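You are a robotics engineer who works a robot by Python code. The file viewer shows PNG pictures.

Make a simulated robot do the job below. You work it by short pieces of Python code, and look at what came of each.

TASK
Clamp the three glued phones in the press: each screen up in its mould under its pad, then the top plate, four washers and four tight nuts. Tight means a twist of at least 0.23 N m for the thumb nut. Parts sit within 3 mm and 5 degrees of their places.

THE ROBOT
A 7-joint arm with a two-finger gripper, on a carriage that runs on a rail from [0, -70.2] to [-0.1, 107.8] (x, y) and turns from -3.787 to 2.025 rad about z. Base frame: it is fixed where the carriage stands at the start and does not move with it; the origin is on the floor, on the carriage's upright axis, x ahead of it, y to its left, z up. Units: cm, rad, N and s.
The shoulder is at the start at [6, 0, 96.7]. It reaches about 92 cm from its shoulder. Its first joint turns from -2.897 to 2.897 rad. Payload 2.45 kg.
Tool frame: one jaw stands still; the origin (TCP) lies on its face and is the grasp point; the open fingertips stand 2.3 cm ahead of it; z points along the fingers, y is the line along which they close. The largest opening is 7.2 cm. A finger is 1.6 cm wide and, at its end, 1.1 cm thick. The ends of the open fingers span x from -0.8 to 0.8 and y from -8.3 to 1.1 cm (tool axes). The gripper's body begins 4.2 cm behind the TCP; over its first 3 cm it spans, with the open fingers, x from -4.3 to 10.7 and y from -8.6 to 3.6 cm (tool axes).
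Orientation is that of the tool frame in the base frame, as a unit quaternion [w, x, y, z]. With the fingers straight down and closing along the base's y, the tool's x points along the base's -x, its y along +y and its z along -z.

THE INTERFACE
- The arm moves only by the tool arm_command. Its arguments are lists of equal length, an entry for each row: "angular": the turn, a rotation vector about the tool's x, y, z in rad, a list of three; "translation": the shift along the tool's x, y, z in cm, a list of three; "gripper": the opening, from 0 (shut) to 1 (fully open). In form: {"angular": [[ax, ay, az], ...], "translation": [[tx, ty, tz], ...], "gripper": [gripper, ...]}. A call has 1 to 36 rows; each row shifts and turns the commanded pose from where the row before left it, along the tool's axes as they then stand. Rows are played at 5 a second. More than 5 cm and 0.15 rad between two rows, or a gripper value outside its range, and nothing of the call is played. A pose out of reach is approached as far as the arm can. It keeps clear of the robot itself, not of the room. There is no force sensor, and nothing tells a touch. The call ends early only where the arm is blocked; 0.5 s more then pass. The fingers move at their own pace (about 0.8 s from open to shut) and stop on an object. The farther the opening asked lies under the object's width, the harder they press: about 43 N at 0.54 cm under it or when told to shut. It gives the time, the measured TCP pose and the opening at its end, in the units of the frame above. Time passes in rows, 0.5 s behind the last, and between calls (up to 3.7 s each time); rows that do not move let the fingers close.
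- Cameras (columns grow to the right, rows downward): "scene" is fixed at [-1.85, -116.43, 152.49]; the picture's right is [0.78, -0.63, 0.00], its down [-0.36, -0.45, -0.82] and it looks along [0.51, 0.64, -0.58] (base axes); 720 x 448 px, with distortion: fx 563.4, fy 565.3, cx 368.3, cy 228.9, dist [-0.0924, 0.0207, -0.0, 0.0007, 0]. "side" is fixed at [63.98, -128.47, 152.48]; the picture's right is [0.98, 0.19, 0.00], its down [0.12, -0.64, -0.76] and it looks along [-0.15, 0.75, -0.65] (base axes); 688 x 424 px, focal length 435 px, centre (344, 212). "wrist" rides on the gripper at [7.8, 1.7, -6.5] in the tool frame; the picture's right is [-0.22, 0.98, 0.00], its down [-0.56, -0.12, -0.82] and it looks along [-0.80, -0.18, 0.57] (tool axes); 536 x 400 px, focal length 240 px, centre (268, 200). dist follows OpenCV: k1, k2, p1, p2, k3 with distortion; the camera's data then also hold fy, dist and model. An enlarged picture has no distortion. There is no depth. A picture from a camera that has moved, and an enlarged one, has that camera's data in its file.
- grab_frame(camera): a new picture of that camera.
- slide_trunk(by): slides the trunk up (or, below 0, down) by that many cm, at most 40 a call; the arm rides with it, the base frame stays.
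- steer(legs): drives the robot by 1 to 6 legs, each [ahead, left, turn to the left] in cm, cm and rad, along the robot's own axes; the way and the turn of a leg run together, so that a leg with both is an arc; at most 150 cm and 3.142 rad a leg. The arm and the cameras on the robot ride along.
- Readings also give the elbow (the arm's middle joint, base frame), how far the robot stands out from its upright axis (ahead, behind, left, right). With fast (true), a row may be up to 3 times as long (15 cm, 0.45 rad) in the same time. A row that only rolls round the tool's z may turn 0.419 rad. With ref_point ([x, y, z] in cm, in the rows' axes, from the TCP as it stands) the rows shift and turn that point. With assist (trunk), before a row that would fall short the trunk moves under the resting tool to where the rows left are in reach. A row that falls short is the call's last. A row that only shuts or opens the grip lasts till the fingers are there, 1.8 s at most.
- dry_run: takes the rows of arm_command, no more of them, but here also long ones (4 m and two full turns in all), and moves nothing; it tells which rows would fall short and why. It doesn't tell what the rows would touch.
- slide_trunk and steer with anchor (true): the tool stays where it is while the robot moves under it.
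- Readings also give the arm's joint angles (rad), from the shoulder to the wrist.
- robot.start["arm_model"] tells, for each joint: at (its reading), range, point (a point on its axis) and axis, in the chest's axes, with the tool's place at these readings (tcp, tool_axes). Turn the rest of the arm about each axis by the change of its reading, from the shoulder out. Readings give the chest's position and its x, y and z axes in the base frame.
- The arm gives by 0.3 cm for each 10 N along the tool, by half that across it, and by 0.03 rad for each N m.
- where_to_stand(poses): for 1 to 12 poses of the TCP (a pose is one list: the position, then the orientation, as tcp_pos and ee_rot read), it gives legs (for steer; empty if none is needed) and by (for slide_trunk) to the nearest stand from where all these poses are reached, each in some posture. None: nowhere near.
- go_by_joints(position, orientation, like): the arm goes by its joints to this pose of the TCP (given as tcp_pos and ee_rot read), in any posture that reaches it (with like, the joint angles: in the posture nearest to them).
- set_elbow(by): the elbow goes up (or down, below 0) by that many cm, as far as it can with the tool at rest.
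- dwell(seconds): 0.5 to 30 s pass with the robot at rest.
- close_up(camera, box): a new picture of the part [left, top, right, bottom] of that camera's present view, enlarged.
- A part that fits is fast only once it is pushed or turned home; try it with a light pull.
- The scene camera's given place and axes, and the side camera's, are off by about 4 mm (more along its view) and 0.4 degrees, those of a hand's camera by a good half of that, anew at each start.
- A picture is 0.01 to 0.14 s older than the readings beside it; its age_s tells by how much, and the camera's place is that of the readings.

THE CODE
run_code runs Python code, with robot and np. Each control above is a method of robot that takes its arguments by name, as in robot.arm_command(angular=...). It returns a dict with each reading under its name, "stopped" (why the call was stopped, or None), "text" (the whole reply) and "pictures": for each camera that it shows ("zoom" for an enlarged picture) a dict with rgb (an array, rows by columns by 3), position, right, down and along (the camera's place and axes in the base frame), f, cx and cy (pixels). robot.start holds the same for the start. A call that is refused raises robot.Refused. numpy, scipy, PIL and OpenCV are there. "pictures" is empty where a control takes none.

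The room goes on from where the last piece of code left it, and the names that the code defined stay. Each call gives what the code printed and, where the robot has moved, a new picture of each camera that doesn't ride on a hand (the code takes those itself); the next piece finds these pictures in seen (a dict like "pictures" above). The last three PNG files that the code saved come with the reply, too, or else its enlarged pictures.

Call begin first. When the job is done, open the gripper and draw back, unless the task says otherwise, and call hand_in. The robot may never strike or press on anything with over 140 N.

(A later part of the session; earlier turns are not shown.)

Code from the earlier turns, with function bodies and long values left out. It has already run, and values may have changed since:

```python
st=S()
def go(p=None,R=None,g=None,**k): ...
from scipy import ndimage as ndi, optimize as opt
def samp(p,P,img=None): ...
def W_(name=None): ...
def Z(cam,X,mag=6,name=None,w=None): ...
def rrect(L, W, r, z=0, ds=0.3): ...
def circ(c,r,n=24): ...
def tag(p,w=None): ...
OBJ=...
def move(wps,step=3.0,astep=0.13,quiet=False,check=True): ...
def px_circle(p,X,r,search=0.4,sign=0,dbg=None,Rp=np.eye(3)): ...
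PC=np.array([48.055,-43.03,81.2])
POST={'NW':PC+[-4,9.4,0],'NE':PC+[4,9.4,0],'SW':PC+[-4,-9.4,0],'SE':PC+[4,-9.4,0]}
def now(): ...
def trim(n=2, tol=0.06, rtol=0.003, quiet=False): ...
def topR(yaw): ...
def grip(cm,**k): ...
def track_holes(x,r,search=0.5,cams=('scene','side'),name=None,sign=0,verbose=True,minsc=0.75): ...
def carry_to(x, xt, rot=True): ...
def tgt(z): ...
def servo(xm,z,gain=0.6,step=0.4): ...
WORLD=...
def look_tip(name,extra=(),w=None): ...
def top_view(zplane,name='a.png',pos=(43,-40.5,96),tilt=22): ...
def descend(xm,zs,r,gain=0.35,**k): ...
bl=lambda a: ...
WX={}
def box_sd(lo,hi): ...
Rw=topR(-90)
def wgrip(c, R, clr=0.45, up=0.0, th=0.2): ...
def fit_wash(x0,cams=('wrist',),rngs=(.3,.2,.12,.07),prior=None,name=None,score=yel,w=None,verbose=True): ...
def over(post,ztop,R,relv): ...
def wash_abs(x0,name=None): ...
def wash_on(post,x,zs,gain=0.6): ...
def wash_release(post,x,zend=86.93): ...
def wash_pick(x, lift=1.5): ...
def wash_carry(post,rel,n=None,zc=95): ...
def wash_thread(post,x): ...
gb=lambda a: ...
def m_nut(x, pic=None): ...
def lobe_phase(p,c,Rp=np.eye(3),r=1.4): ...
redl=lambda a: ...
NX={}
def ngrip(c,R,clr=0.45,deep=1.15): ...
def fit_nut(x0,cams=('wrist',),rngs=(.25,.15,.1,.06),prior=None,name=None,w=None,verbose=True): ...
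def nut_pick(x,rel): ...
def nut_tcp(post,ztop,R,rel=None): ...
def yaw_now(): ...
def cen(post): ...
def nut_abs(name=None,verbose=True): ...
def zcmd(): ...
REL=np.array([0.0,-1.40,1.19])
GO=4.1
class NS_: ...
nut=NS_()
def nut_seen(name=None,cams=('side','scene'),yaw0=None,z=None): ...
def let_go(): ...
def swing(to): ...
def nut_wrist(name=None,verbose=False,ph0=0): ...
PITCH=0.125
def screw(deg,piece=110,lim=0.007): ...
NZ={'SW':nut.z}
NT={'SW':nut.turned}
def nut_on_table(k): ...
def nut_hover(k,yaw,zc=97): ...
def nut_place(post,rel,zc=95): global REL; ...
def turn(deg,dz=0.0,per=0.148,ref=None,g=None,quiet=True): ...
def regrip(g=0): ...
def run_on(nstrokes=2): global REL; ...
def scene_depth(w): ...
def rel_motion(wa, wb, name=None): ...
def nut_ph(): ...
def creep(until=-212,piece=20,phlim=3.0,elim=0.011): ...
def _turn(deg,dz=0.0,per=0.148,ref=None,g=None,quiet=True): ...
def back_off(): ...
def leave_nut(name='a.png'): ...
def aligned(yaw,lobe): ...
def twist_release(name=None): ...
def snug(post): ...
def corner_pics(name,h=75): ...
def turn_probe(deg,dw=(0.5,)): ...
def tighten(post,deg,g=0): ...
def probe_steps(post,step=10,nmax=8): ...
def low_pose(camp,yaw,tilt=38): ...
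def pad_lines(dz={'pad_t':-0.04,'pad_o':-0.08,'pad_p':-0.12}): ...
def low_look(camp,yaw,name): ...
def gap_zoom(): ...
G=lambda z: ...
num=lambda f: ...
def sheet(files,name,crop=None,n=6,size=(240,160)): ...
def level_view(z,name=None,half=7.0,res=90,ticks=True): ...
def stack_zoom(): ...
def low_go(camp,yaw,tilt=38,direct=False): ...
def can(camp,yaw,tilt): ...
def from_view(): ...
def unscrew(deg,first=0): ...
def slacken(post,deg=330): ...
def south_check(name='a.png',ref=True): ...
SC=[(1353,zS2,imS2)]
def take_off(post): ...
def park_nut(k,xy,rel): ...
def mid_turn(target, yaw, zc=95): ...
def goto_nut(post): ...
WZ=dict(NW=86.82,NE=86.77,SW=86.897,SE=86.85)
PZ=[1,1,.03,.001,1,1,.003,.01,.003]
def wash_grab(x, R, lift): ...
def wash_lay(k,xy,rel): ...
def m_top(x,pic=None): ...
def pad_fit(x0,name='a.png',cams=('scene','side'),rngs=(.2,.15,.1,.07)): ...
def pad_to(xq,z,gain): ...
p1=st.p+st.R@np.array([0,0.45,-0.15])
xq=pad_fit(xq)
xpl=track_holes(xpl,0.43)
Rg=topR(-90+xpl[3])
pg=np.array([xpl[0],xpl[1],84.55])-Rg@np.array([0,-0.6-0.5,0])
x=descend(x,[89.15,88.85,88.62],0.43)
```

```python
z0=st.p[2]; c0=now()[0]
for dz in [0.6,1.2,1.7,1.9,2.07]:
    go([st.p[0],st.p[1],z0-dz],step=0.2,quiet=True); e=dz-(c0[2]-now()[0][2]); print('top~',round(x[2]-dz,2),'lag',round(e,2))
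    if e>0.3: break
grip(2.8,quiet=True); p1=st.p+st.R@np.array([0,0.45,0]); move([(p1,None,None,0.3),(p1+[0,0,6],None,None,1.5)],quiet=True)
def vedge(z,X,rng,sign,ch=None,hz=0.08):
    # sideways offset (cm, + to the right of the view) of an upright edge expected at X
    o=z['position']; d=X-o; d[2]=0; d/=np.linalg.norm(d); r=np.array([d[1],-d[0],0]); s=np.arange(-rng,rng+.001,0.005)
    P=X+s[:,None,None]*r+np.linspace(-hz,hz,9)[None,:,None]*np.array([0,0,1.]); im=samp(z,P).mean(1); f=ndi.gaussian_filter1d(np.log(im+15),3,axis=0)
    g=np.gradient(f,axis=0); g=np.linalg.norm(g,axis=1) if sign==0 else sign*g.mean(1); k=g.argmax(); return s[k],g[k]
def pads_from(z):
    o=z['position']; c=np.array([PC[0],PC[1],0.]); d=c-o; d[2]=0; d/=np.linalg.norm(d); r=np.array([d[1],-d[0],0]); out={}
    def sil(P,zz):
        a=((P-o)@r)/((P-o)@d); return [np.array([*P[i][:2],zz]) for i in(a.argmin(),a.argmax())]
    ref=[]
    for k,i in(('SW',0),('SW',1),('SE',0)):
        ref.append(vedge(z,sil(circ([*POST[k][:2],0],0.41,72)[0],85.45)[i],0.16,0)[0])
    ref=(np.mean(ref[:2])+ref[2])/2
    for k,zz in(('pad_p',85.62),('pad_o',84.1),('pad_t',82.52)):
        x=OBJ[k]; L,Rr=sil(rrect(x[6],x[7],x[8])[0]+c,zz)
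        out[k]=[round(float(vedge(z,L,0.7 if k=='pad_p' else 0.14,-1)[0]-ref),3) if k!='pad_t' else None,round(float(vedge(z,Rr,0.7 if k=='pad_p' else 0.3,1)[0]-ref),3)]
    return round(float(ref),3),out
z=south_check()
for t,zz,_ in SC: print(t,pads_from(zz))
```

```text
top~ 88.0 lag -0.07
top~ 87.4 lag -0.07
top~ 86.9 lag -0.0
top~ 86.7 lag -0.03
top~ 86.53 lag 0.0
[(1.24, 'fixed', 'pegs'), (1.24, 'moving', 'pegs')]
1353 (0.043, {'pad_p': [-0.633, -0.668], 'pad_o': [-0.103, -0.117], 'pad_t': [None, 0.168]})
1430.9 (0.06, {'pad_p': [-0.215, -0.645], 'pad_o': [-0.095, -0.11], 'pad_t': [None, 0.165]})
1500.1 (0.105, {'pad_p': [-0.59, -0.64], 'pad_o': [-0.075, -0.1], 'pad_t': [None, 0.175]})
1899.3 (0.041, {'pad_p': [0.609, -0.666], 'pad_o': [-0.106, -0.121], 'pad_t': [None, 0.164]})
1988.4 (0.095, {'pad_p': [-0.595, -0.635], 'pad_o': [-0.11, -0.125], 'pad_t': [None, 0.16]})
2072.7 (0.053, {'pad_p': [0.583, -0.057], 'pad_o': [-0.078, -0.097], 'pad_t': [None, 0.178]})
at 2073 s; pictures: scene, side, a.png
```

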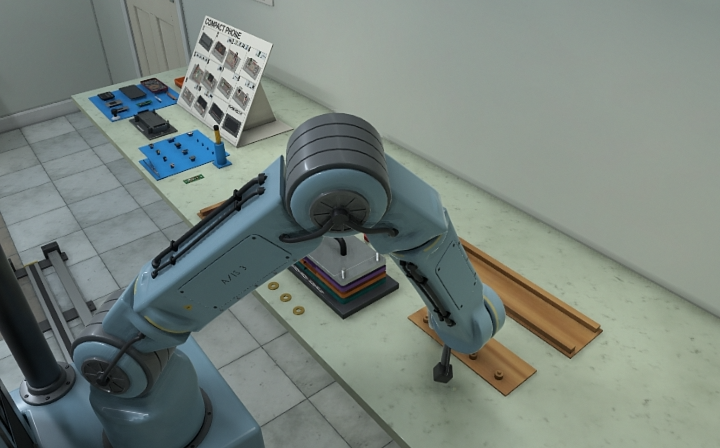

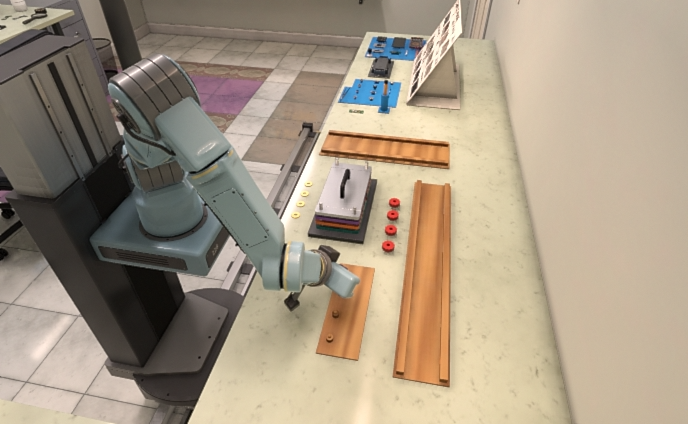

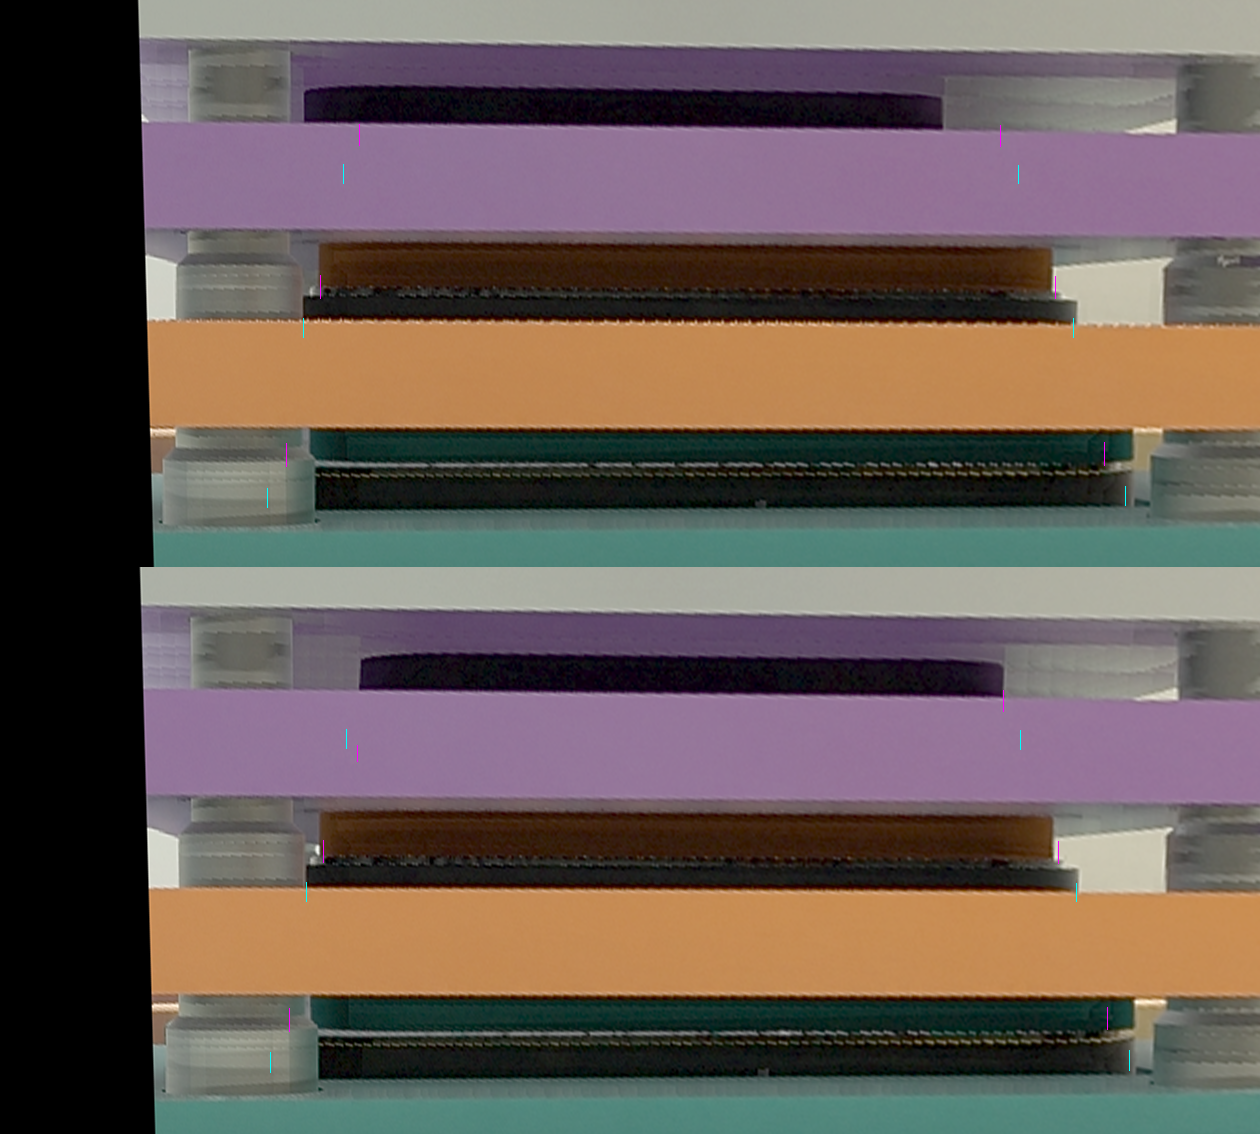

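```python
def wash_to(k,post):
    x,_,_=fit_wash(WX[k],cams=('side','scene'),verbose=False); assert np.linalg.norm(x[:3]-WX[k][:3])<0.12,x
    rel,n=wash_grab(x,Rw,1.5); assert st.last['finger_gap']>2.0 and abs(n[2])>0.995 and abs(rel[2]-2.13)<0.2
    x=wash_carry(post,np.array([rel[0]+(rel[2]-2.13)*0.9,-1.0,2.13])); assert np.abs(x[:2]-POST[post][:2]).max()<0.4 and abs(x[2]-89.25)<0.3
    x=wash_on(post,x,[89.1],gain=0.85); x=wash_thread(post,x); assert x[2]<88.4 and np.abs(x[4:6]).max()<3
    return wash_release(post,x,zend=WZ[post]+0.25)
from_view(); go(None,Rw,quiet=True); st.yaw=-90.
wash_to('w1','NW'); wash_to('w2','NE');
```

```text
low [ 0.093 -1.568  2.48 ]
  down [-0.323 -1.002  2.155] tcp z 2.151325653842207
  lifted [ 0.212 -0.527  1.548] [ 0.005 -0.    -1.   ] gap 1.89
Traceback (most recent call last):
  File "code196", line 8, in <module>
    wash_to('w1','NW'); wash_to('w2','NE');
    ~~~~~~~^^^^^^^^^^^
  File "code196", line 3, in wash_to
    rel,n=wash_grab(x,Rw,1.5); assert st.last['finger_gap']>2.0 and abs(n[2])>0.995 and abs(rel[2]-2.13)<0.2
                                      ^^^^^^^^^^^^^^^^^^^^^^^^^^^^^^^^^^^^^^^^^^^^^^^^^^^^^^^^^^^^^^^^^^^^^^
AssertionError
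at 2089 s; pictures: scene, side, a.png
```

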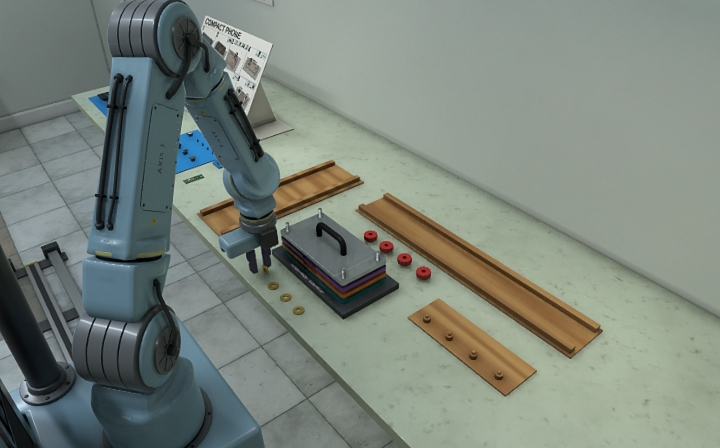

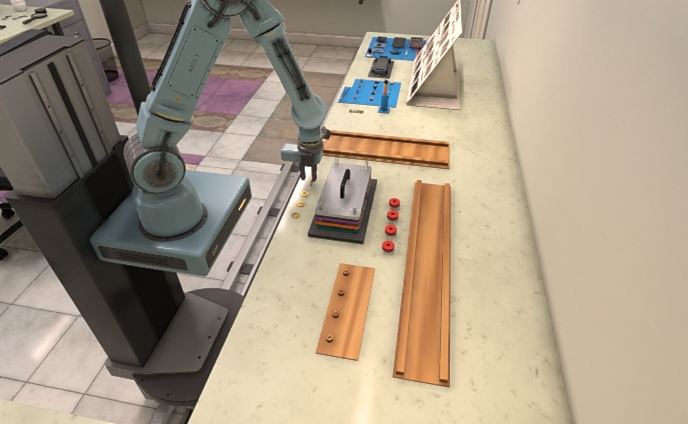

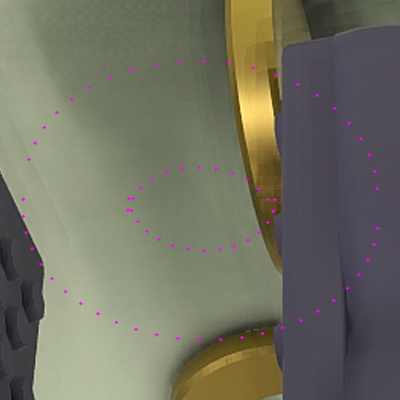

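```python
look_tip('a.png'); Z('side',[37,-35,81],6,'b.png'); Z('scene',[37,-35,81],6,'c.png'); print(now()[0])
```

```text
[ 37.288 -34.83   83.883]
at 2089 s; pictures: a.png, b.png, c.png
```

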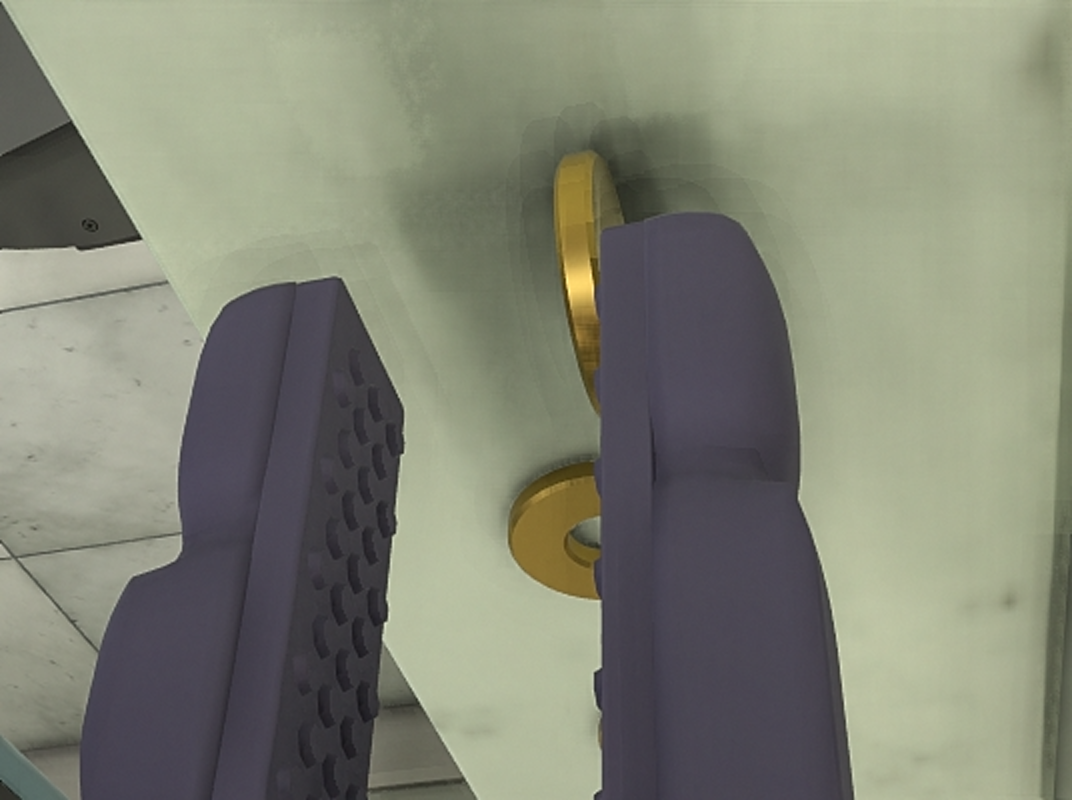

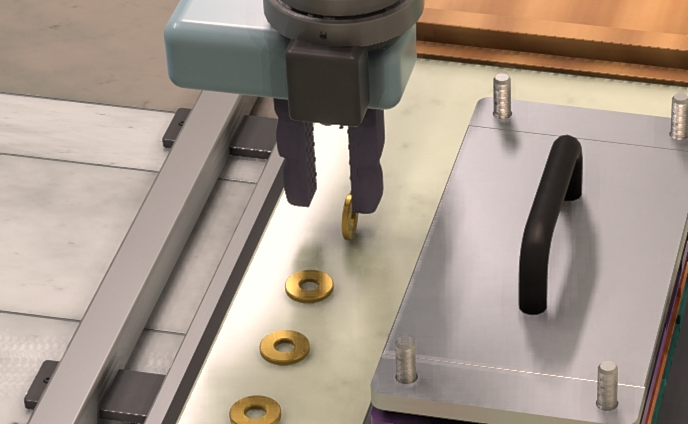

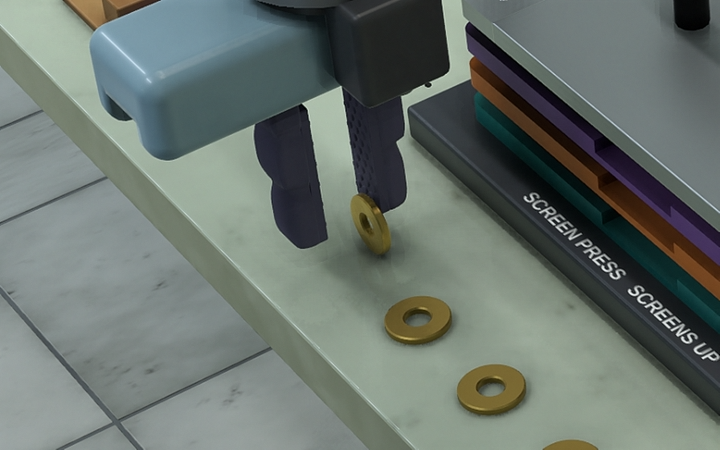

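```python
grip(3.6,quiet=True)
go(st.p+[-0.6,0,-0.3],step=0.1); st.last=robot.dwell(seconds=1.5)
look_tip('a.png'); Z('scene',[37,-35,81],6,'c.png');
```

```text
t=2091 tcp [ 36.68 -34.83  83.55] err [ 0.014  0.084 -0.013] rot err [-0.007 -0.001  0.006] gap 3.55 q [-0.71  0.48 -0.16  2.32  0.09  0.41  1.85] stop None
at 2093 s; pictures: scene, side, a.png, c.png
```

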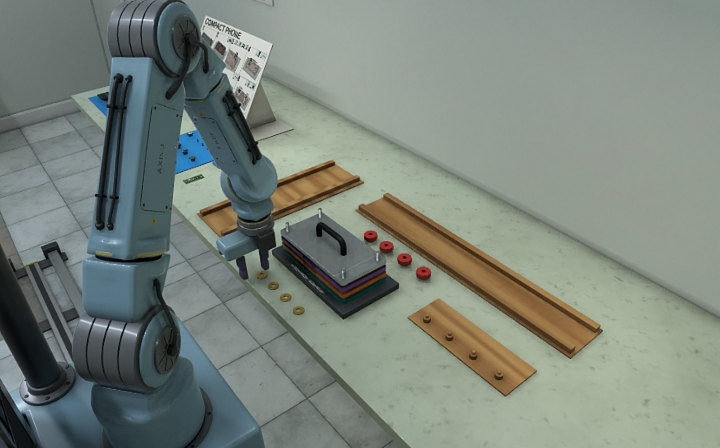

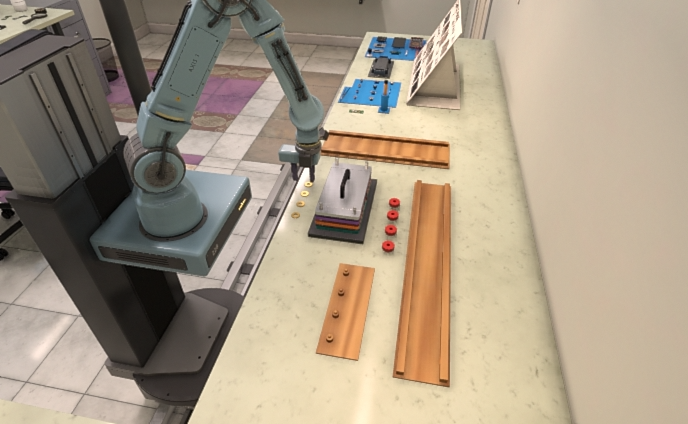

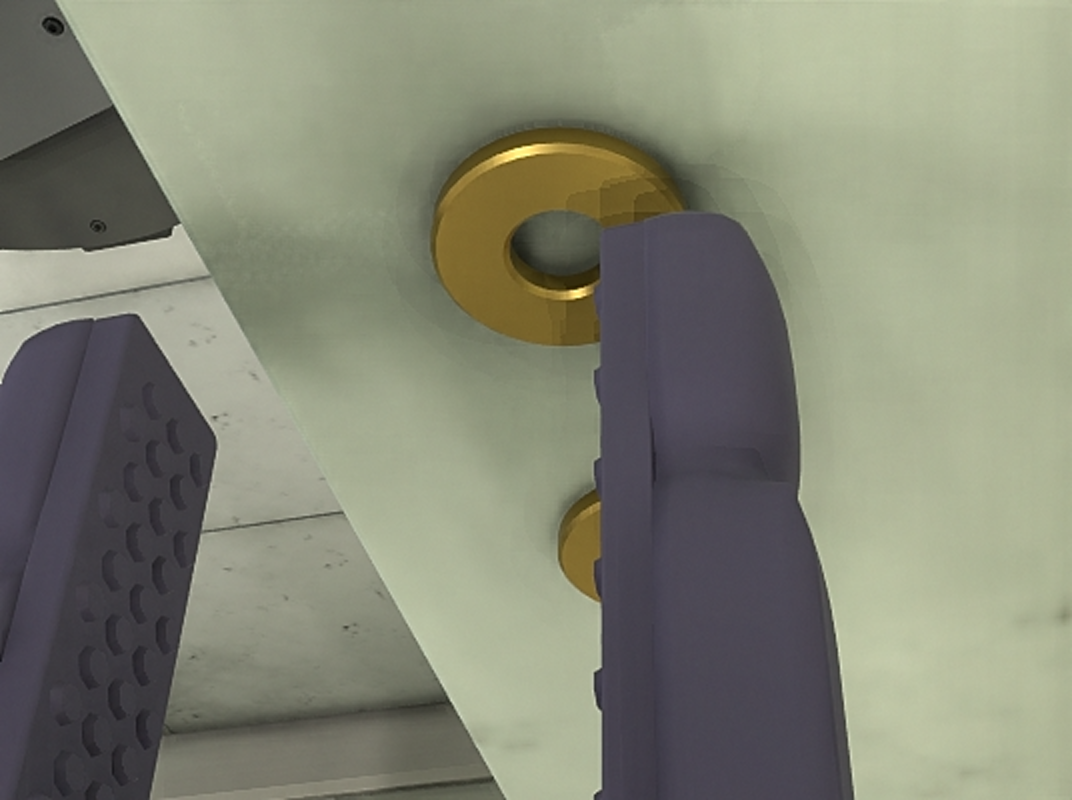

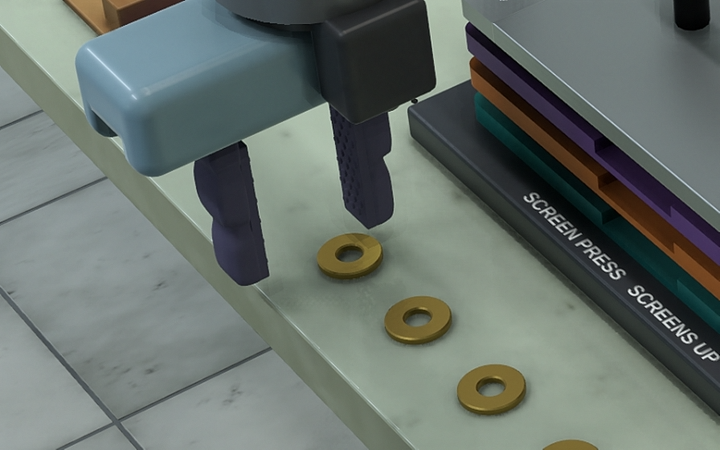

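```python
def wash_grab(x,R,lift):
    pw=np.array(x[:3])-R@np.array([0,-1.5,2.13]); x=np.array(list(x[:3])+[0,0,0])
    move([([st.p[0],st.p[1],max(st.p[2],95)],None,None,2.5),([pw[0],pw[1],95],R,3.2/7.2,2.5),(pw+[0,0,2.6],None,None,2.0)],quiet=True); trim(quiet=True)
    go(pw+[0,0,0.5],step=0.6,quiet=True)
    for i in range(3):
        _,rel,n=fit_wash(x,prior=PZ,verbose=False,rngs=(.3,.2,.1,.07)); print('  low',rel)
        d=rel-[0,-1.4,2.09]; assert abs(d[0])<0.45 and abs(d[1])<0.45 and 0.15<d[2]<0.85
        if abs(d[0])<0.1 and -0.2<d[1]<0.08: break
        go(st.p+R@[d[0]*0.7,d[1]*0.7,0],step=0.3,quiet=True)
    go(st.p+R@[0,0,d[2]],step=0.15,quiet=True)
    _,rel,n=fit_wash(x,prior=PZ,verbose=False,rngs=(.25,.15,.1,.07)); print('  down',rel,'tcp z',round(now()[0][2]-x[2],2)); assert rel[1]<-1.08 and abs(rel[0])<0.3
    if rel[2]>2.22: go(st.p+R@[0,0,min(rel[2]-2.1,0.2)],step=0.15,quiet=True)
    grip(2.45,quiet=True); grip(1.85,quiet=True)
    go(st.p+[0,0,lift],step=0.25,quiet=True)
    pt,Rt=now(); xx,rel,n=fit_wash(np.concatenate([pt+Rt@[0,-1.0,2.13],[0,0,0]]),name='a.png',verbose=False); print('  lifted',rel,n,'gap',st.last['finger_gap']); return rel,n
go(st.p+[0,0,9],step=1.5,quiet=True)
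WX['w1'],_,_=fit_wash(np.array([36.3,-35.0,80.18,0,0,0]),cams=('side','scene'),rngs=(.4,.3,.2,.1,.07),name='b.png')
wash_to('w1','NW'); wash_to('w2','NE');
```

```text
fit [ 36.222 -35.165  80.17   -0.     -0.788   0.107   1.089   0.449   0.2  ] n [76, 76] med 0.0113
  in tool [-0.236 -0.416 12.4  ] normal [ 0.006  0.003 -1.   ]
  low [-0.107 -1.368  2.596]
  low [-0.054 -1.439  2.598]
  down [ 0.044 -1.361  2.138] tcp z 2.14
  lifted [ 0.018 -0.993  2.123] [ 0.009  0.001 -1.   ] gap 2.08
t=2106 tcp [ 44.95 -33.48  91.24] err [-0.105  0.162 -0.14 ] rot err [-0.     0.    -0.001] gap 2.08 q [-0.7   0.45 -0.26  2.01 -0.04  0.82  1.7 ] stop None
in hand [-0.034 -1.013  2.177] [ 0.01   0.005 -1.   ]
over [-0.085  0.181] 89.11647090910887 [0.25  0.289]
z 89.1 washer [-0.076 -0.045] 89.11 tilt [-0.015 -0.079]
z 88.95 washer [-0.031 -0.016] 89.02 tilt [-0.183 -0.229]
z 88.55 washer [-0.032 -0.055] 88.59 tilt [ 1.435 -0.134]
z 88.2 washer [0.052 0.054] 88.09 tilt [ 1.358 -0.04 ]
t=2110 tcp [ 45.04 -33.72  89.25] err [-0.132  0.048 -0.074] rot err [-0.     0.    -0.001] gap 2.08 q [-0.69  0.49 -0.25  2.02 -0.01  0.76  1.7 ] stop None
before release [0.024 0.023] 87.0815051013509 [ 0.997 -0.421]
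t=2111 tcp [ 45.03 -33.73  89.25] err [-0.142  0.038 -0.074] rot err [-0.     0.    -0.001] gap 3.18 q [-0.69  0.48 -0.25  2.02 -0.01  0.76  1.7 ] stop None
t=2112 tcp [ 45.45 -33.73  94.31] err [-0.072  0.038 -0.014] rot err [-0.     0.    -0.001] gap 3.18 q [-0.71  0.41 -0.27  1.96 -0.09  0.92  1.68] stop None
seated [-0.047 -0.005] 86.82390358834515 [-0.937 -0.086]
  low [ 0.14  -1.373  2.491]
  low [ 0.081 -1.441  2.451]
  down [-0.095 -1.395  2.227] tcp z 2.24
  lifted [ 0.001 -1.     2.139] [ 0.009  0.001 -1.   ] gap 2.08
t=2126 tcp [ 52.92 -33.76  91.19] err [-0.135 -0.121 -0.19 ] rot err [-0.     0.    -0.001] gap 2.08 q [-0.61  0.58 -0.25  1.75 -0.07  0.97  1.58] stop None
in hand [-0.011 -1.002  2.145] [ 0.006  0.003 -1.   ]
over [-0.114  0.083] 89.05140370678208 [ 0.233 -0.139]
z 89.1 washer [ 0.018 -0.001] 89.11 tilt [ 0.444 -0.07 ]
z 88.95 washer [0.002 0.002] 89.0 tilt [0.529 0.089]
z 88.55 washer [0.009 0.009] 88.57 tilt [1.631 0.083]
z 88.2 washer [-0.01  -0.029] 88.17 tilt [0.929 0.223]
t=2129 tcp [ 53.12 -33.73  89.05] err [-0.021 -0.032 -0.242] rot err [-0.     0.    -0.001] gap 2.08 q [-0.6   0.62 -0.25  1.77 -0.04  0.91  1.58] stop None
before release [-0.005 -0.044] 86.93423849126705 [0.226 0.198]
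t=2130 tcp [ 53.13 -33.74  89.05] err [-0.011 -0.042 -0.242] rot err [-0.     0.    -0.001] gap 3.2 q [-0.6   0.62 -0.25  1.77 -0.04  0.91  1.58] stop None
t=2131 tcp [ 53.43 -33.92  94.15] err [-0.061 -0.222 -0.142] rot err [-0.     0.    -0.001] gap 3.17 q [-0.61  0.55 -0.27  1.71 -0.11  1.06  1.55] stop None
seated [-0.02  -0.064] 86.75728967980845 [-1.11   0.091]
at 2131 s; pictures: scene, side, b.png, a.png
```

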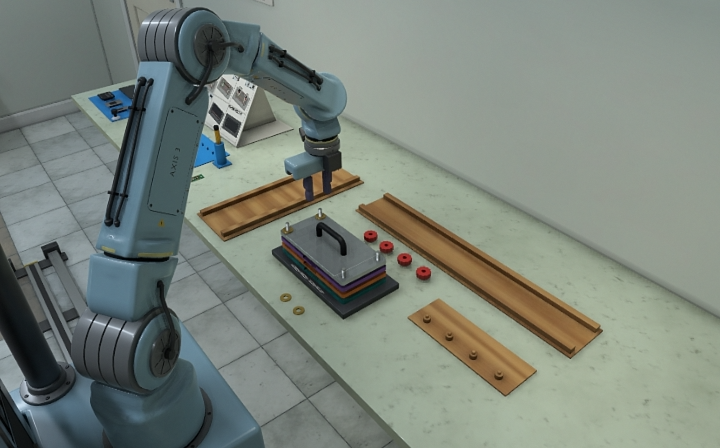

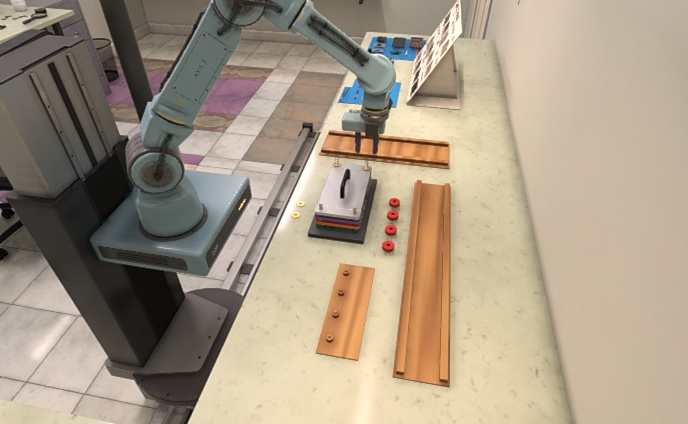

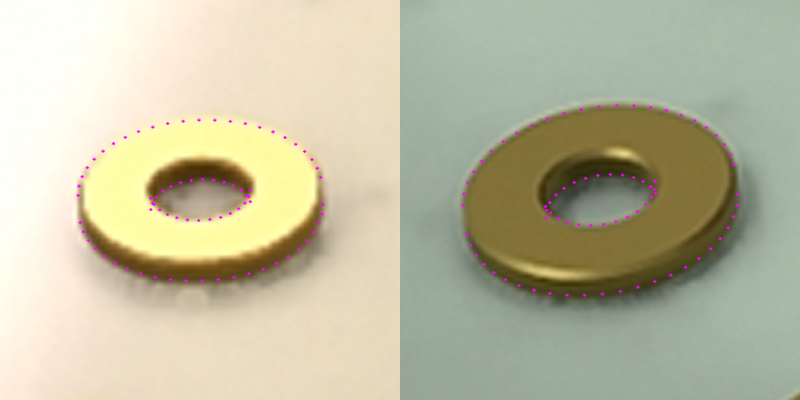

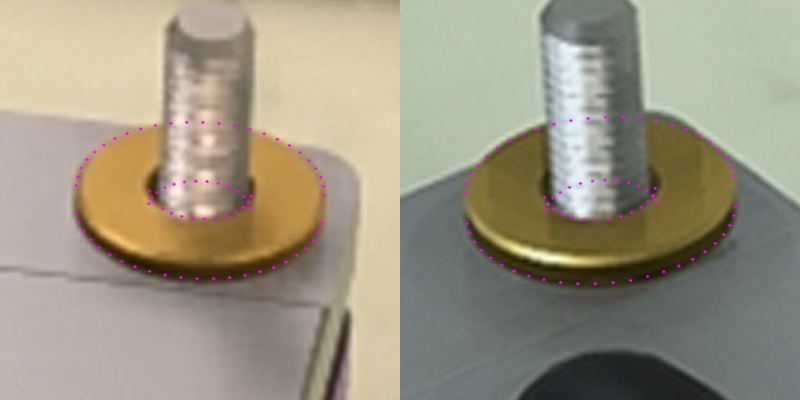

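```python
wash_to('w3','SW'); wash_to('w4','SE');
def pads_from(z):
    o=z['position']; c=np.array([PC[0],PC[1],0.]); d=c-o; d[2]=0; d/=np.linalg.norm(d); r=np.array([d[1],-d[0],0]); out={}
    def sil(P,zz):
        a=((P-o)@r)/((P-o)@d); return [np.array([*P[i][:2],zz]) for i in(a.argmin(),a.argmax())]
    ref=[vedge(z,sil(circ([*POST[k][:2],0],0.41,72)[0],85.45)[i],0.16,0)[0] for k,i in(('SW',0),('SW',1),('SE',0))]
    ref=(np.mean(ref[:2])+ref[2])/2
    for k,zz in(('pad_p',85.62),('pad_o',84.1),('pad_t',82.52)):
        x=OBJ[k]; P=rrect(x[6],x[7],x[8])[0]; L,Rr=sil(P[P[:,1]<-5]+c,zz)
        out[k]=[round(float(vedge(z,L,0.7 if k=='pad_p' else 0.14,-1)[0]-ref),3) if k!='pad_t' else None,round(float(vedge(z,Rr,0.7 if k=='pad_p' else 0.3,1)[0]-ref),3)]
    return round(float(ref),3),out
z=south_check()
for t,zz,_ in SC[-3:]: print(t,pads_from(zz))
```

```text
low [-0.101 -1.569  2.521]
  low [-0.06  -1.528  2.597]
  down [ 0.075 -1.473  2.126] tcp z 2.13
  lifted [ 0.066 -1.004  2.142] [ 0.009  0.001 -1.   ] gap 2.08
t=2145 tcp [ 44.97 -52.58  91.3 ] err [-0.085 -0.073 -0.08 ] rot err [-0.003 -0.     0.008] gap 2.08 q [-0.36  0.36 -0.37  2.18  0.03  0.74  1.22] stop None
in hand [ 0.039 -1.015  2.167] [ 0.008 -0.    -1.   ]
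over [0.04  0.034] 89.14132037628829 [-0.082  0.204]
z 89.1 washer [0.036 0.034] 89.16 tilt [0.23  0.277]
z 88.95 washer [0.047 0.032] 88.95 tilt [0.216 0.16 ]
z 88.55 washer [ 0.035 -0.101] 88.51 tilt [-0.054  0.042]
z 88.2 washer [-0.059 -0.029] 88.32 tilt [-0.176  0.191]
t=2148 tcp [ 45.14 -52.56  89.15] err [ 0.144 -0.046 -0.095] rot err [-0.003 -0.     0.008] gap 2.08 q [-0.35  0.4  -0.35  2.2   0.08  0.66  1.2 ] stop None
before release [ 0.013 -0.012] 87.0332049292534 [ 0.075 -0.111]
t=2149 tcp [ 45.13 -52.55  89.16] err [ 0.134 -0.036 -0.085] rot err [-0.003 -0.     0.008] gap 3.16 q [-0.35  0.4  -0.35  2.2   0.08  0.66  1.2 ] stop None
t=2150 tcp [ 45.49 -52.41  94.3 ] err [0.144 0.104 0.055] rot err [-0.003 -0.     0.008] gap 3.16 q [-0.39  0.31 -0.39  2.14 -0.04  0.84  1.22] stop None
seated [-0.035  0.001] 86.92462151827374 [-0.416 -0.011]
  low [-0.119 -1.51   2.702]
  low [-0.017 -1.419  2.707]
  down [ 0.009 -1.481  2.161] tcp z 2.17
  lifted [ 0.035 -1.003  2.129] [ 0.01  -0.001 -1.   ] gap 2.08
t=2164 tcp [ 53.06 -52.49  91.36] err [ 0.005 -0.026 -0.02 ] rot err [ 0.    -0.003 -0.003] gap 2.08 q [-0.33  0.51 -0.37  1.91  0.03  0.89  1.15] stop None
in hand [ 0.006 -1.014  2.156] [ 0.005  0.005 -1.   ]
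over [-0.028  0.086] 89.19044445207106 [-0.155 -0.066]
z 89.1 washer [0.038 0.096] 89.16 tilt [ 0.004 -0.349]
z 88.95 washer [-0.005  0.001] 88.96 tilt [-0.055 -0.55 ]
z 88.55 washer [-0.029 -0.109] 88.57 tilt [-0.279 -0.5  ]
z 88.2 washer [-0.019 -0.091] 88.22 tilt [-0.63  -0.511]
t=2168 tcp [ 53.1  -52.51  89.36] err [ 0.021 -0.004  0.184] rot err [-0.001  0.001 -0.003] gap 2.08 q [-0.32  0.55 -0.36  1.93  0.06  0.83  1.15] stop None
before release [0.032 0.024] 87.09582938694527 [-0.004 -0.505]
t=2168 tcp [ 53.11 -52.51  89.36] err [ 0.031 -0.004  0.184] rot err [-0.001  0.001 -0.003] gap 3.19 q [-0.32  0.55 -0.36  1.93  0.06  0.83  1.15] stop None
t=2170 tcp [ 53.33 -52.42  94.23] err [-0.099  0.086  0.054] rot err [-0.001  0.001 -0.003] gap 3.19 q [-0.35  0.48 -0.39  1.87 -0.03  0.99  1.15] stop None
seated [-0.024 -0.016] 86.8550918037371 [-0.474  0.409]
[(1.24, 'fixed', 'pegs'), (1.24, 'moving', 'pegs')]
1988.4 (0.095, {'pad_p': [-0.595, -0.635], 'pad_o': [-0.11, -0.125], 'pad_t': [None, 0.16]})
2072.7 (0.053, {'pad_p': [-0.067, -0.057], 'pad_o': [-0.078, -0.097], 'pad_t': [None, 0.178]})
2177.7 (0.094, {'pad_p': [-0.064, -0.044], 'pad_o': [-0.084, -0.089], 'pad_t': [None, 0.186]})
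at 2178 s; pictures: scene, side, a.png
```

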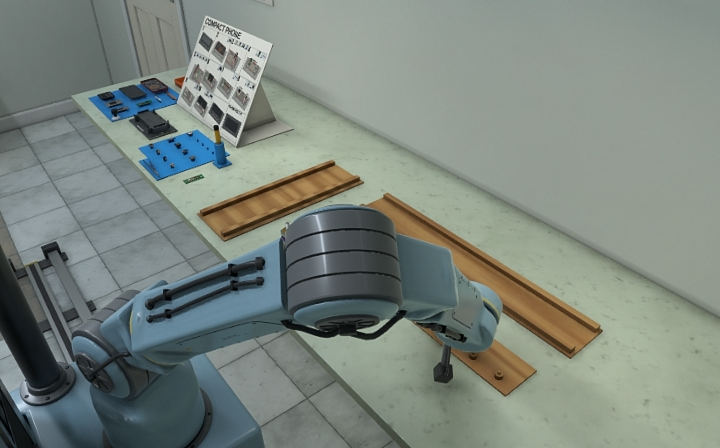

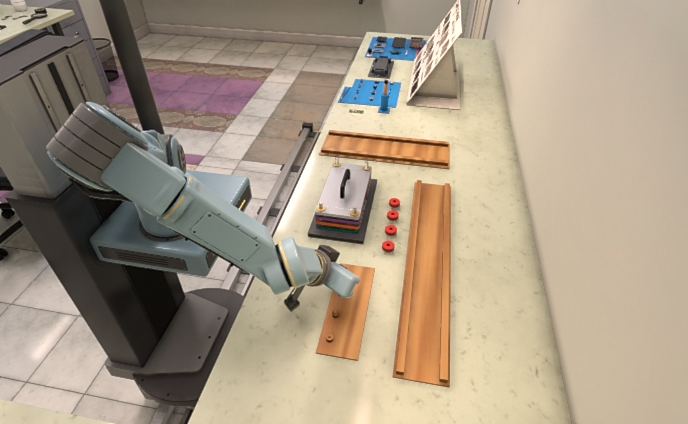

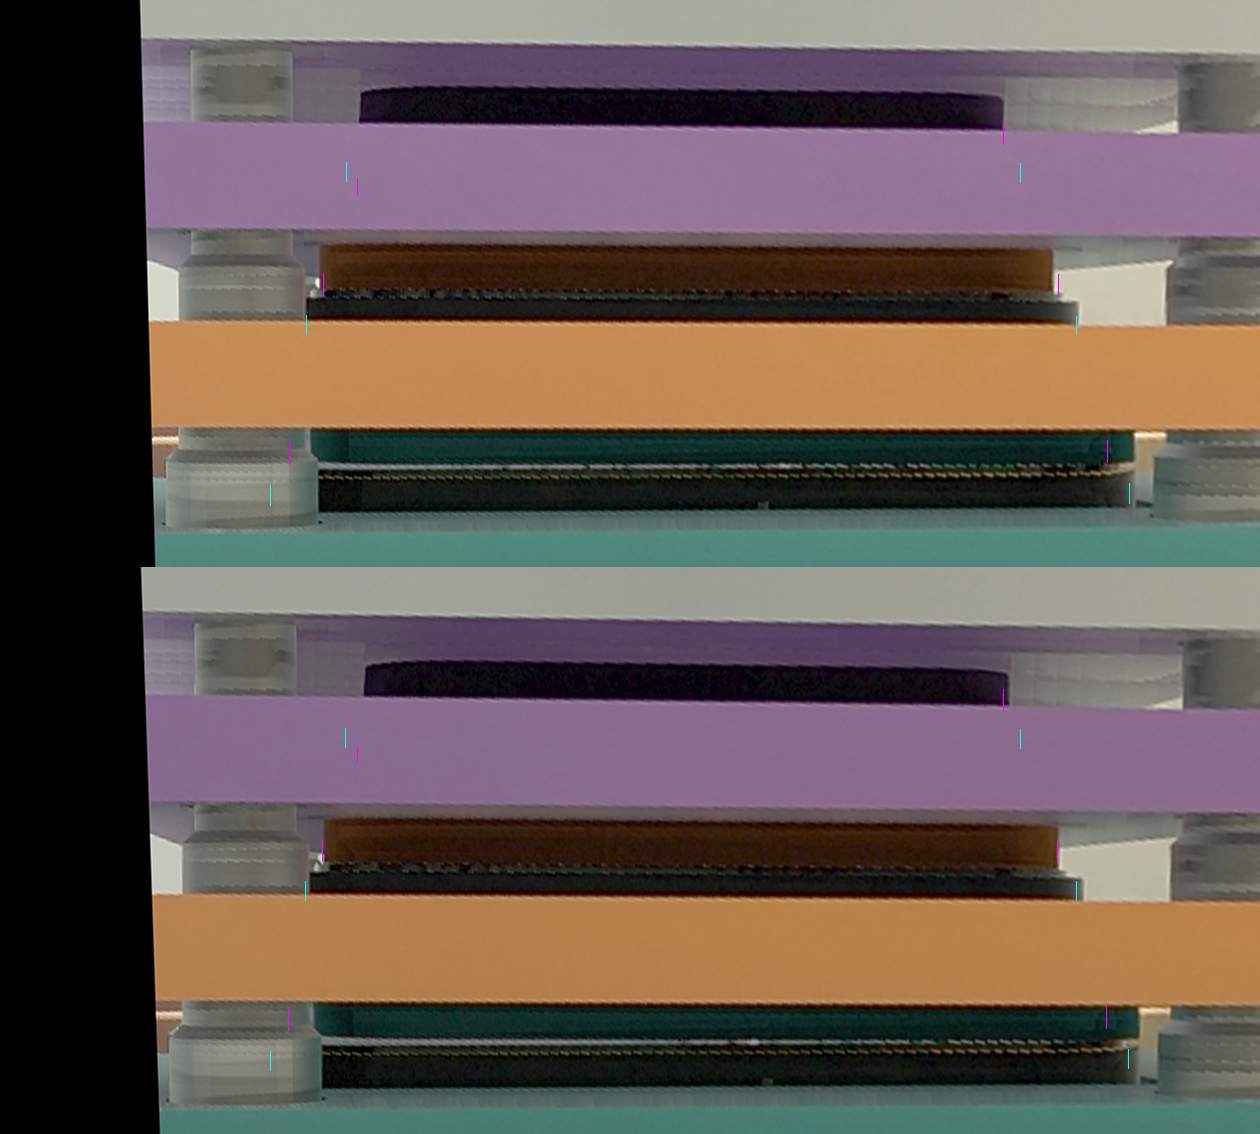

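```python
print(st.last['elbow'])
from_view(); print(st.last['elbow'])
import io,contextlib
def nut_to(k,post):
    global REL
    buf=io.StringIO()
    try:
        with contextlib.redirect_stdout(buf):
            x,rel,n,ph=nut_hover(k,90,zc=95.5); x,rel,n,ph=nut_pick(x,rel); WORLD.pop(k)
            assert 2.75<st.last['finger_gap']<2.92 and abs(n[2])>0.999
            go([st.p[0],st.p[1],95],step=2.0,quiet=True); mid_turn(POST[post],-90)
            x=nut_place(post,[rel[0]+(rel[2]-1.19)*0.9,-1.39,1.19]); z0=x[2]; assert 88.78<z0<88.95
            run_on(3 if post!='SW' else 2)
            WORLD['n'+post]=box_sd([POST[post][0]-1.5,POST[post][1]-1.5,86.6],[POST[post][0]+1.5,POST[post][1]+1.5,88.7]); Z0[post]=z0
    except Exception:
        print(buf.getvalue()); raise
    print(post,'start',round(z0,3),'now',round(nut.z,3),'turned',nut.turned); print('\n'.join(buf.getvalue().splitlines()[-6:]))
Z0={}; REL=np.array([0.0,-1.40,1.19])
nut_to('n4','SW')
```

```text
[21.4, -84.41, 120.36]
[18.58, -52.17, 135.46]
SW start 88.886 now 88.617 turned 780
[ 44.072 -52.483  88.72   15.609  -0.246  -0.119] 88.72894430556843
regrip yaw 120.0 ph -1.1 -> -0.4 rel [-0.046 -1.429  1.067] gap 2.84 cmd centre [-0.053 -0.08   0.124]
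  yaw 10 turned 560 c [ 0.026 -0.091 88.595] rot [0.001 0.001 0.005] gap 2.84 j7 -0.21
  yaw -100 turned 670 c [ 0.088 -0.052 88.533] rot [-0.002 -0.    -0.   ] gap 2.84 j7 1.31
  yaw -210 turned 780 c [-0.054 -0.06  88.478] rot [-0.003  0.002  0.006] gap 2.84 j7 2.71
[ 44.059 -52.498  88.617 -14.25   -0.146  -0.233] 88.60573917422532
at 2260 s; pictures: scene, side, a.png
```

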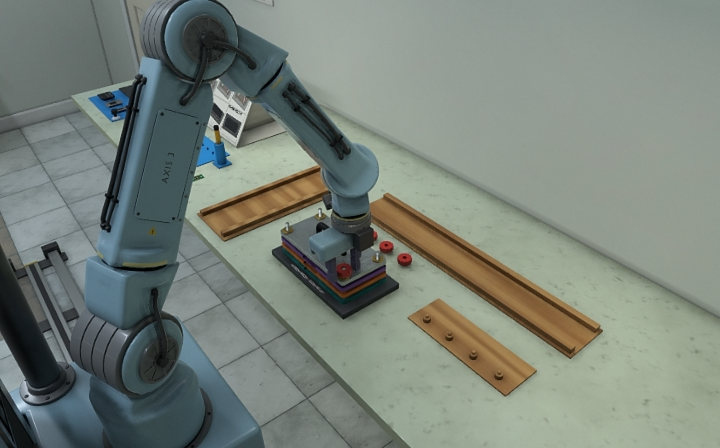

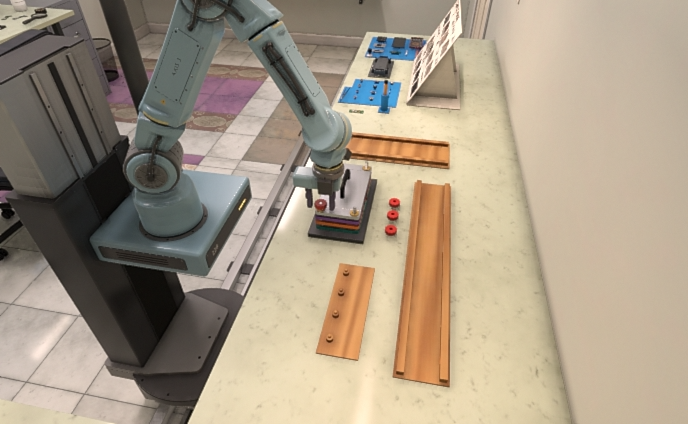

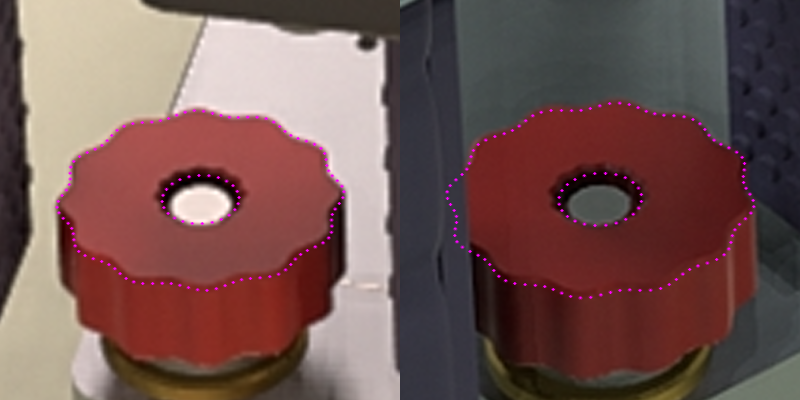

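```python
def run_on(nstrokes=2):
    global REL
    go(st.p+[0,0,0.08],quiet=True); screw(90,piece=45,lim=0.014)
    REL=np.array([0.0,-1.40,1.19])
    let_go(); swing(-90); x=nut_seen('a.png'); print(x[:6],nut.z); nut.z=x[2]; trim(1)
    for i in range(nstrokes):
        swing(150); regrip(); ok=screw(330,lim=0.014)
        let_go(); swing(-90); x=nut_seen('a.png'); print(x[:6],nut.z); nut.z=x[2]
        if not ok: break
    NZ[nut.post]=nut.z; NT[nut.post]=nut.turned
def clear_view():
    go([st.p[0],st.p[1],95.5],step=1.5,quiet=True)
_nut_on_table=nut_on_table
def nut_on_table(k):
    X=NX[k][:3]; w=W_(); p=tag(Z('side',X,6,w=w),w); _,c,rr,sc=px_circle(p,X,0.41,0.4,1)
    ph=np.degrees(np.angle(lobe_phase(p,c)))/12; print(k,c,sc,round(ph,1),'moved',c-X); return np.array(list(c)+[ph,0,0])
clear_view(); nut_to('n3','NE')
clear_view(); nut_to('n2','NW')
```

```text
NE start 88.846 now 88.469 turned 1080
[ 52.055 -33.657  88.568 -14.183   0.065   0.055] 88.57299016032934
regrip yaw 150.0 ph 1.0 -> 1.0 rel [-0.029 -1.4    1.277] gap 2.85 cmd centre [ 0.049 -0.079 -0.044]
  yaw 40 turned 860 c [-0.095 -0.056 88.644] rot [ 0.001 -0.004  0.006] gap 2.85 j7 -0.35
  yaw -70 turned 970 c [-0.01  -0.003 88.62 ] rot [-0.001  0.002  0.001] gap 2.85 j7 1.17
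  yaw -180 turned 1080 c [ 0.108 -0.063 88.627] rot [0.001 0.001 0.004] gap 2.85 j7 2.65
[ 52.055 -33.676  88.469 -14.351   0.018   0.013] 88.45334429902182
NW start 88.842 now 88.449 turned 1080
[ 44.032 -33.629  88.545 -10.58    0.116   0.152] 88.56265295262119
regrip yaw 153.3 ph 3.3 -> -0.3 rel [ 0.027 -1.389  1.237] gap 2.84 cmd centre [-0.102 -0.032 -0.07 ]
  yaw 43 turned 860 c [-0.03  -0.104 88.572] rot [-0.002 -0.001  0.005] gap 2.84 j7 -0.27
  yaw -67 turned 970 c [-0.014  0.009 88.595] rot [-0.002 -0.002  0.007] gap 2.84 j7 1.24
  yaw -177 turned 1080 c [ 0.023 -0.103 88.566] rot [ 0.    -0.    -0.001] gap 2.84 j7 2.7
[ 44.04  -33.649  88.449 -12.134  -0.077   0.153] 88.43008016703878
at 2462 s; pictures: scene, side, a.png
```

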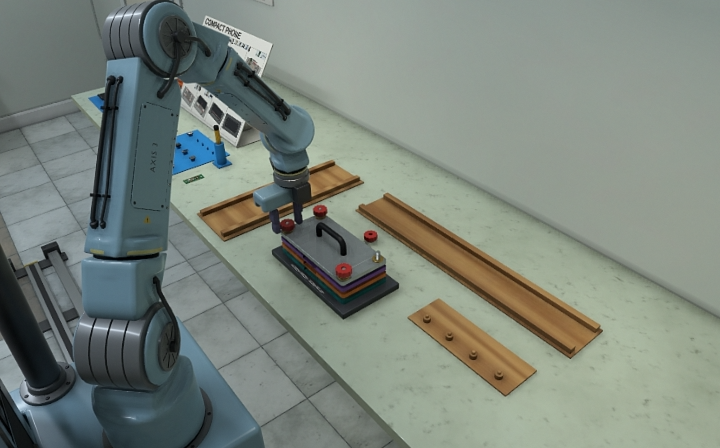

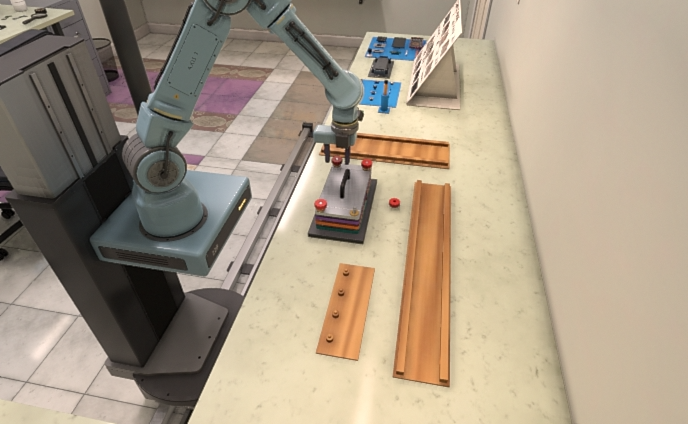

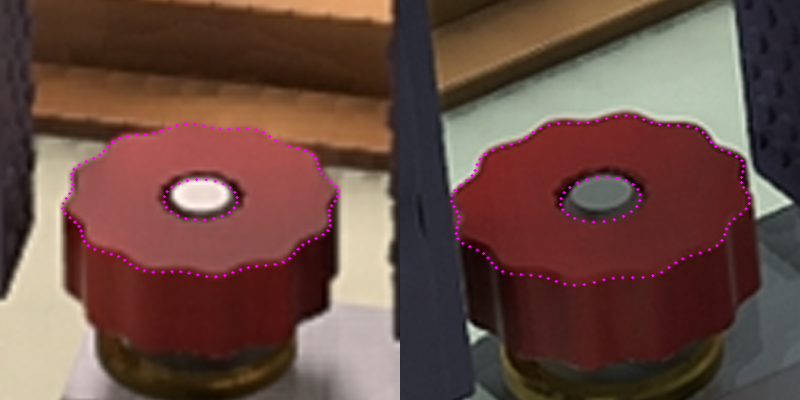

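```python
clear_view(); nut_to('n1','SE')
def advance(post,to):
    goto_nut(post); d=to-nut.turned; swing(aligned(max(-90+d,-60) if d<200 else 140,nut.lobe)); regrip(0); ph0,_,_=nut_ph()
    while nut.turned<to-1e-6:
        dd=min(300,to-nut.turned); turn(dd,dz=PITCH*dd/360); nut.turned+=dd; nut.z-=PITCH*dd/360
    ph,rel,e=nut_ph(); slip=(ph-ph0+5)%30-5; print(post,'turned',round(nut.turned),'slip',round(slip,1),'e',round(e[2],4)); grip(GO,quiet=True); leave_nut(); return slip
advance('SW',1080)
z=south_check(); print(st.last['elbow'])
for t,zz,_ in SC[-2:]: print(t,pads_from(zz))
```

```text
SE start 88.901 now 88.479 turned 1080
[ 52.064 -52.493  88.602  14.629  -0.255   0.06 ] 88.60876928231862
regrip yaw 150.0 ph -1.0 -> 0.3 rel [-0.11  -1.453  1.227] gap 2.85 cmd centre [-0.065 -0.085 -0.033]
  yaw 40 turned 860 c [-0.076 -0.082 88.585] rot [-0.004 -0.001  0.005] gap 2.85 j7 -0.71
  yaw -70 turned 970 c [ 0.055  0.011 88.511] rot [0.    0.    0.009] gap 2.85 j7 0.81
  yaw -180 turned 1080 c [-0.028 -0.093 88.469] rot [ 0.003 -0.001  0.013] gap 2.85 j7 2.23
[ 52.064 -52.471  88.479  14.584  -0.283   0.066] 88.48700860715357
above SW [-0.09  -1.962  3.254]
SW stands at [ 44.062 -52.486  88.607 -14.641  -0.149  -0.234]
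regrip yaw 150.4 ph -0.4 -> -0.4 rel [-0.088 -1.396  1.183] gap 2.84 cmd centre [-0.029  0.039 -0.037]
SW turned 1080 slip 0.3 e -0.0013
SW stands at [ 44.055 -52.476  88.512 -13.847  -0.139  -0.257] expected 88.503
[(1.24, 'fixed', 'pegs'), (1.24, 'moving', 'pegs')]
[27.52, -75.42, 124.79]
2177.7 (0.094, {'pad_p': [-0.064, -0.044], 'pad_o': [-0.084, -0.089], 'pad_t': [None, 0.186]})
2594.9 (-0.029, {'pad_p': [-0.066, -0.051], 'pad_o': [-0.081, -0.086], 'pad_t': [None, 0.189]})
at 2595 s; pictures: scene, side, a.png
```

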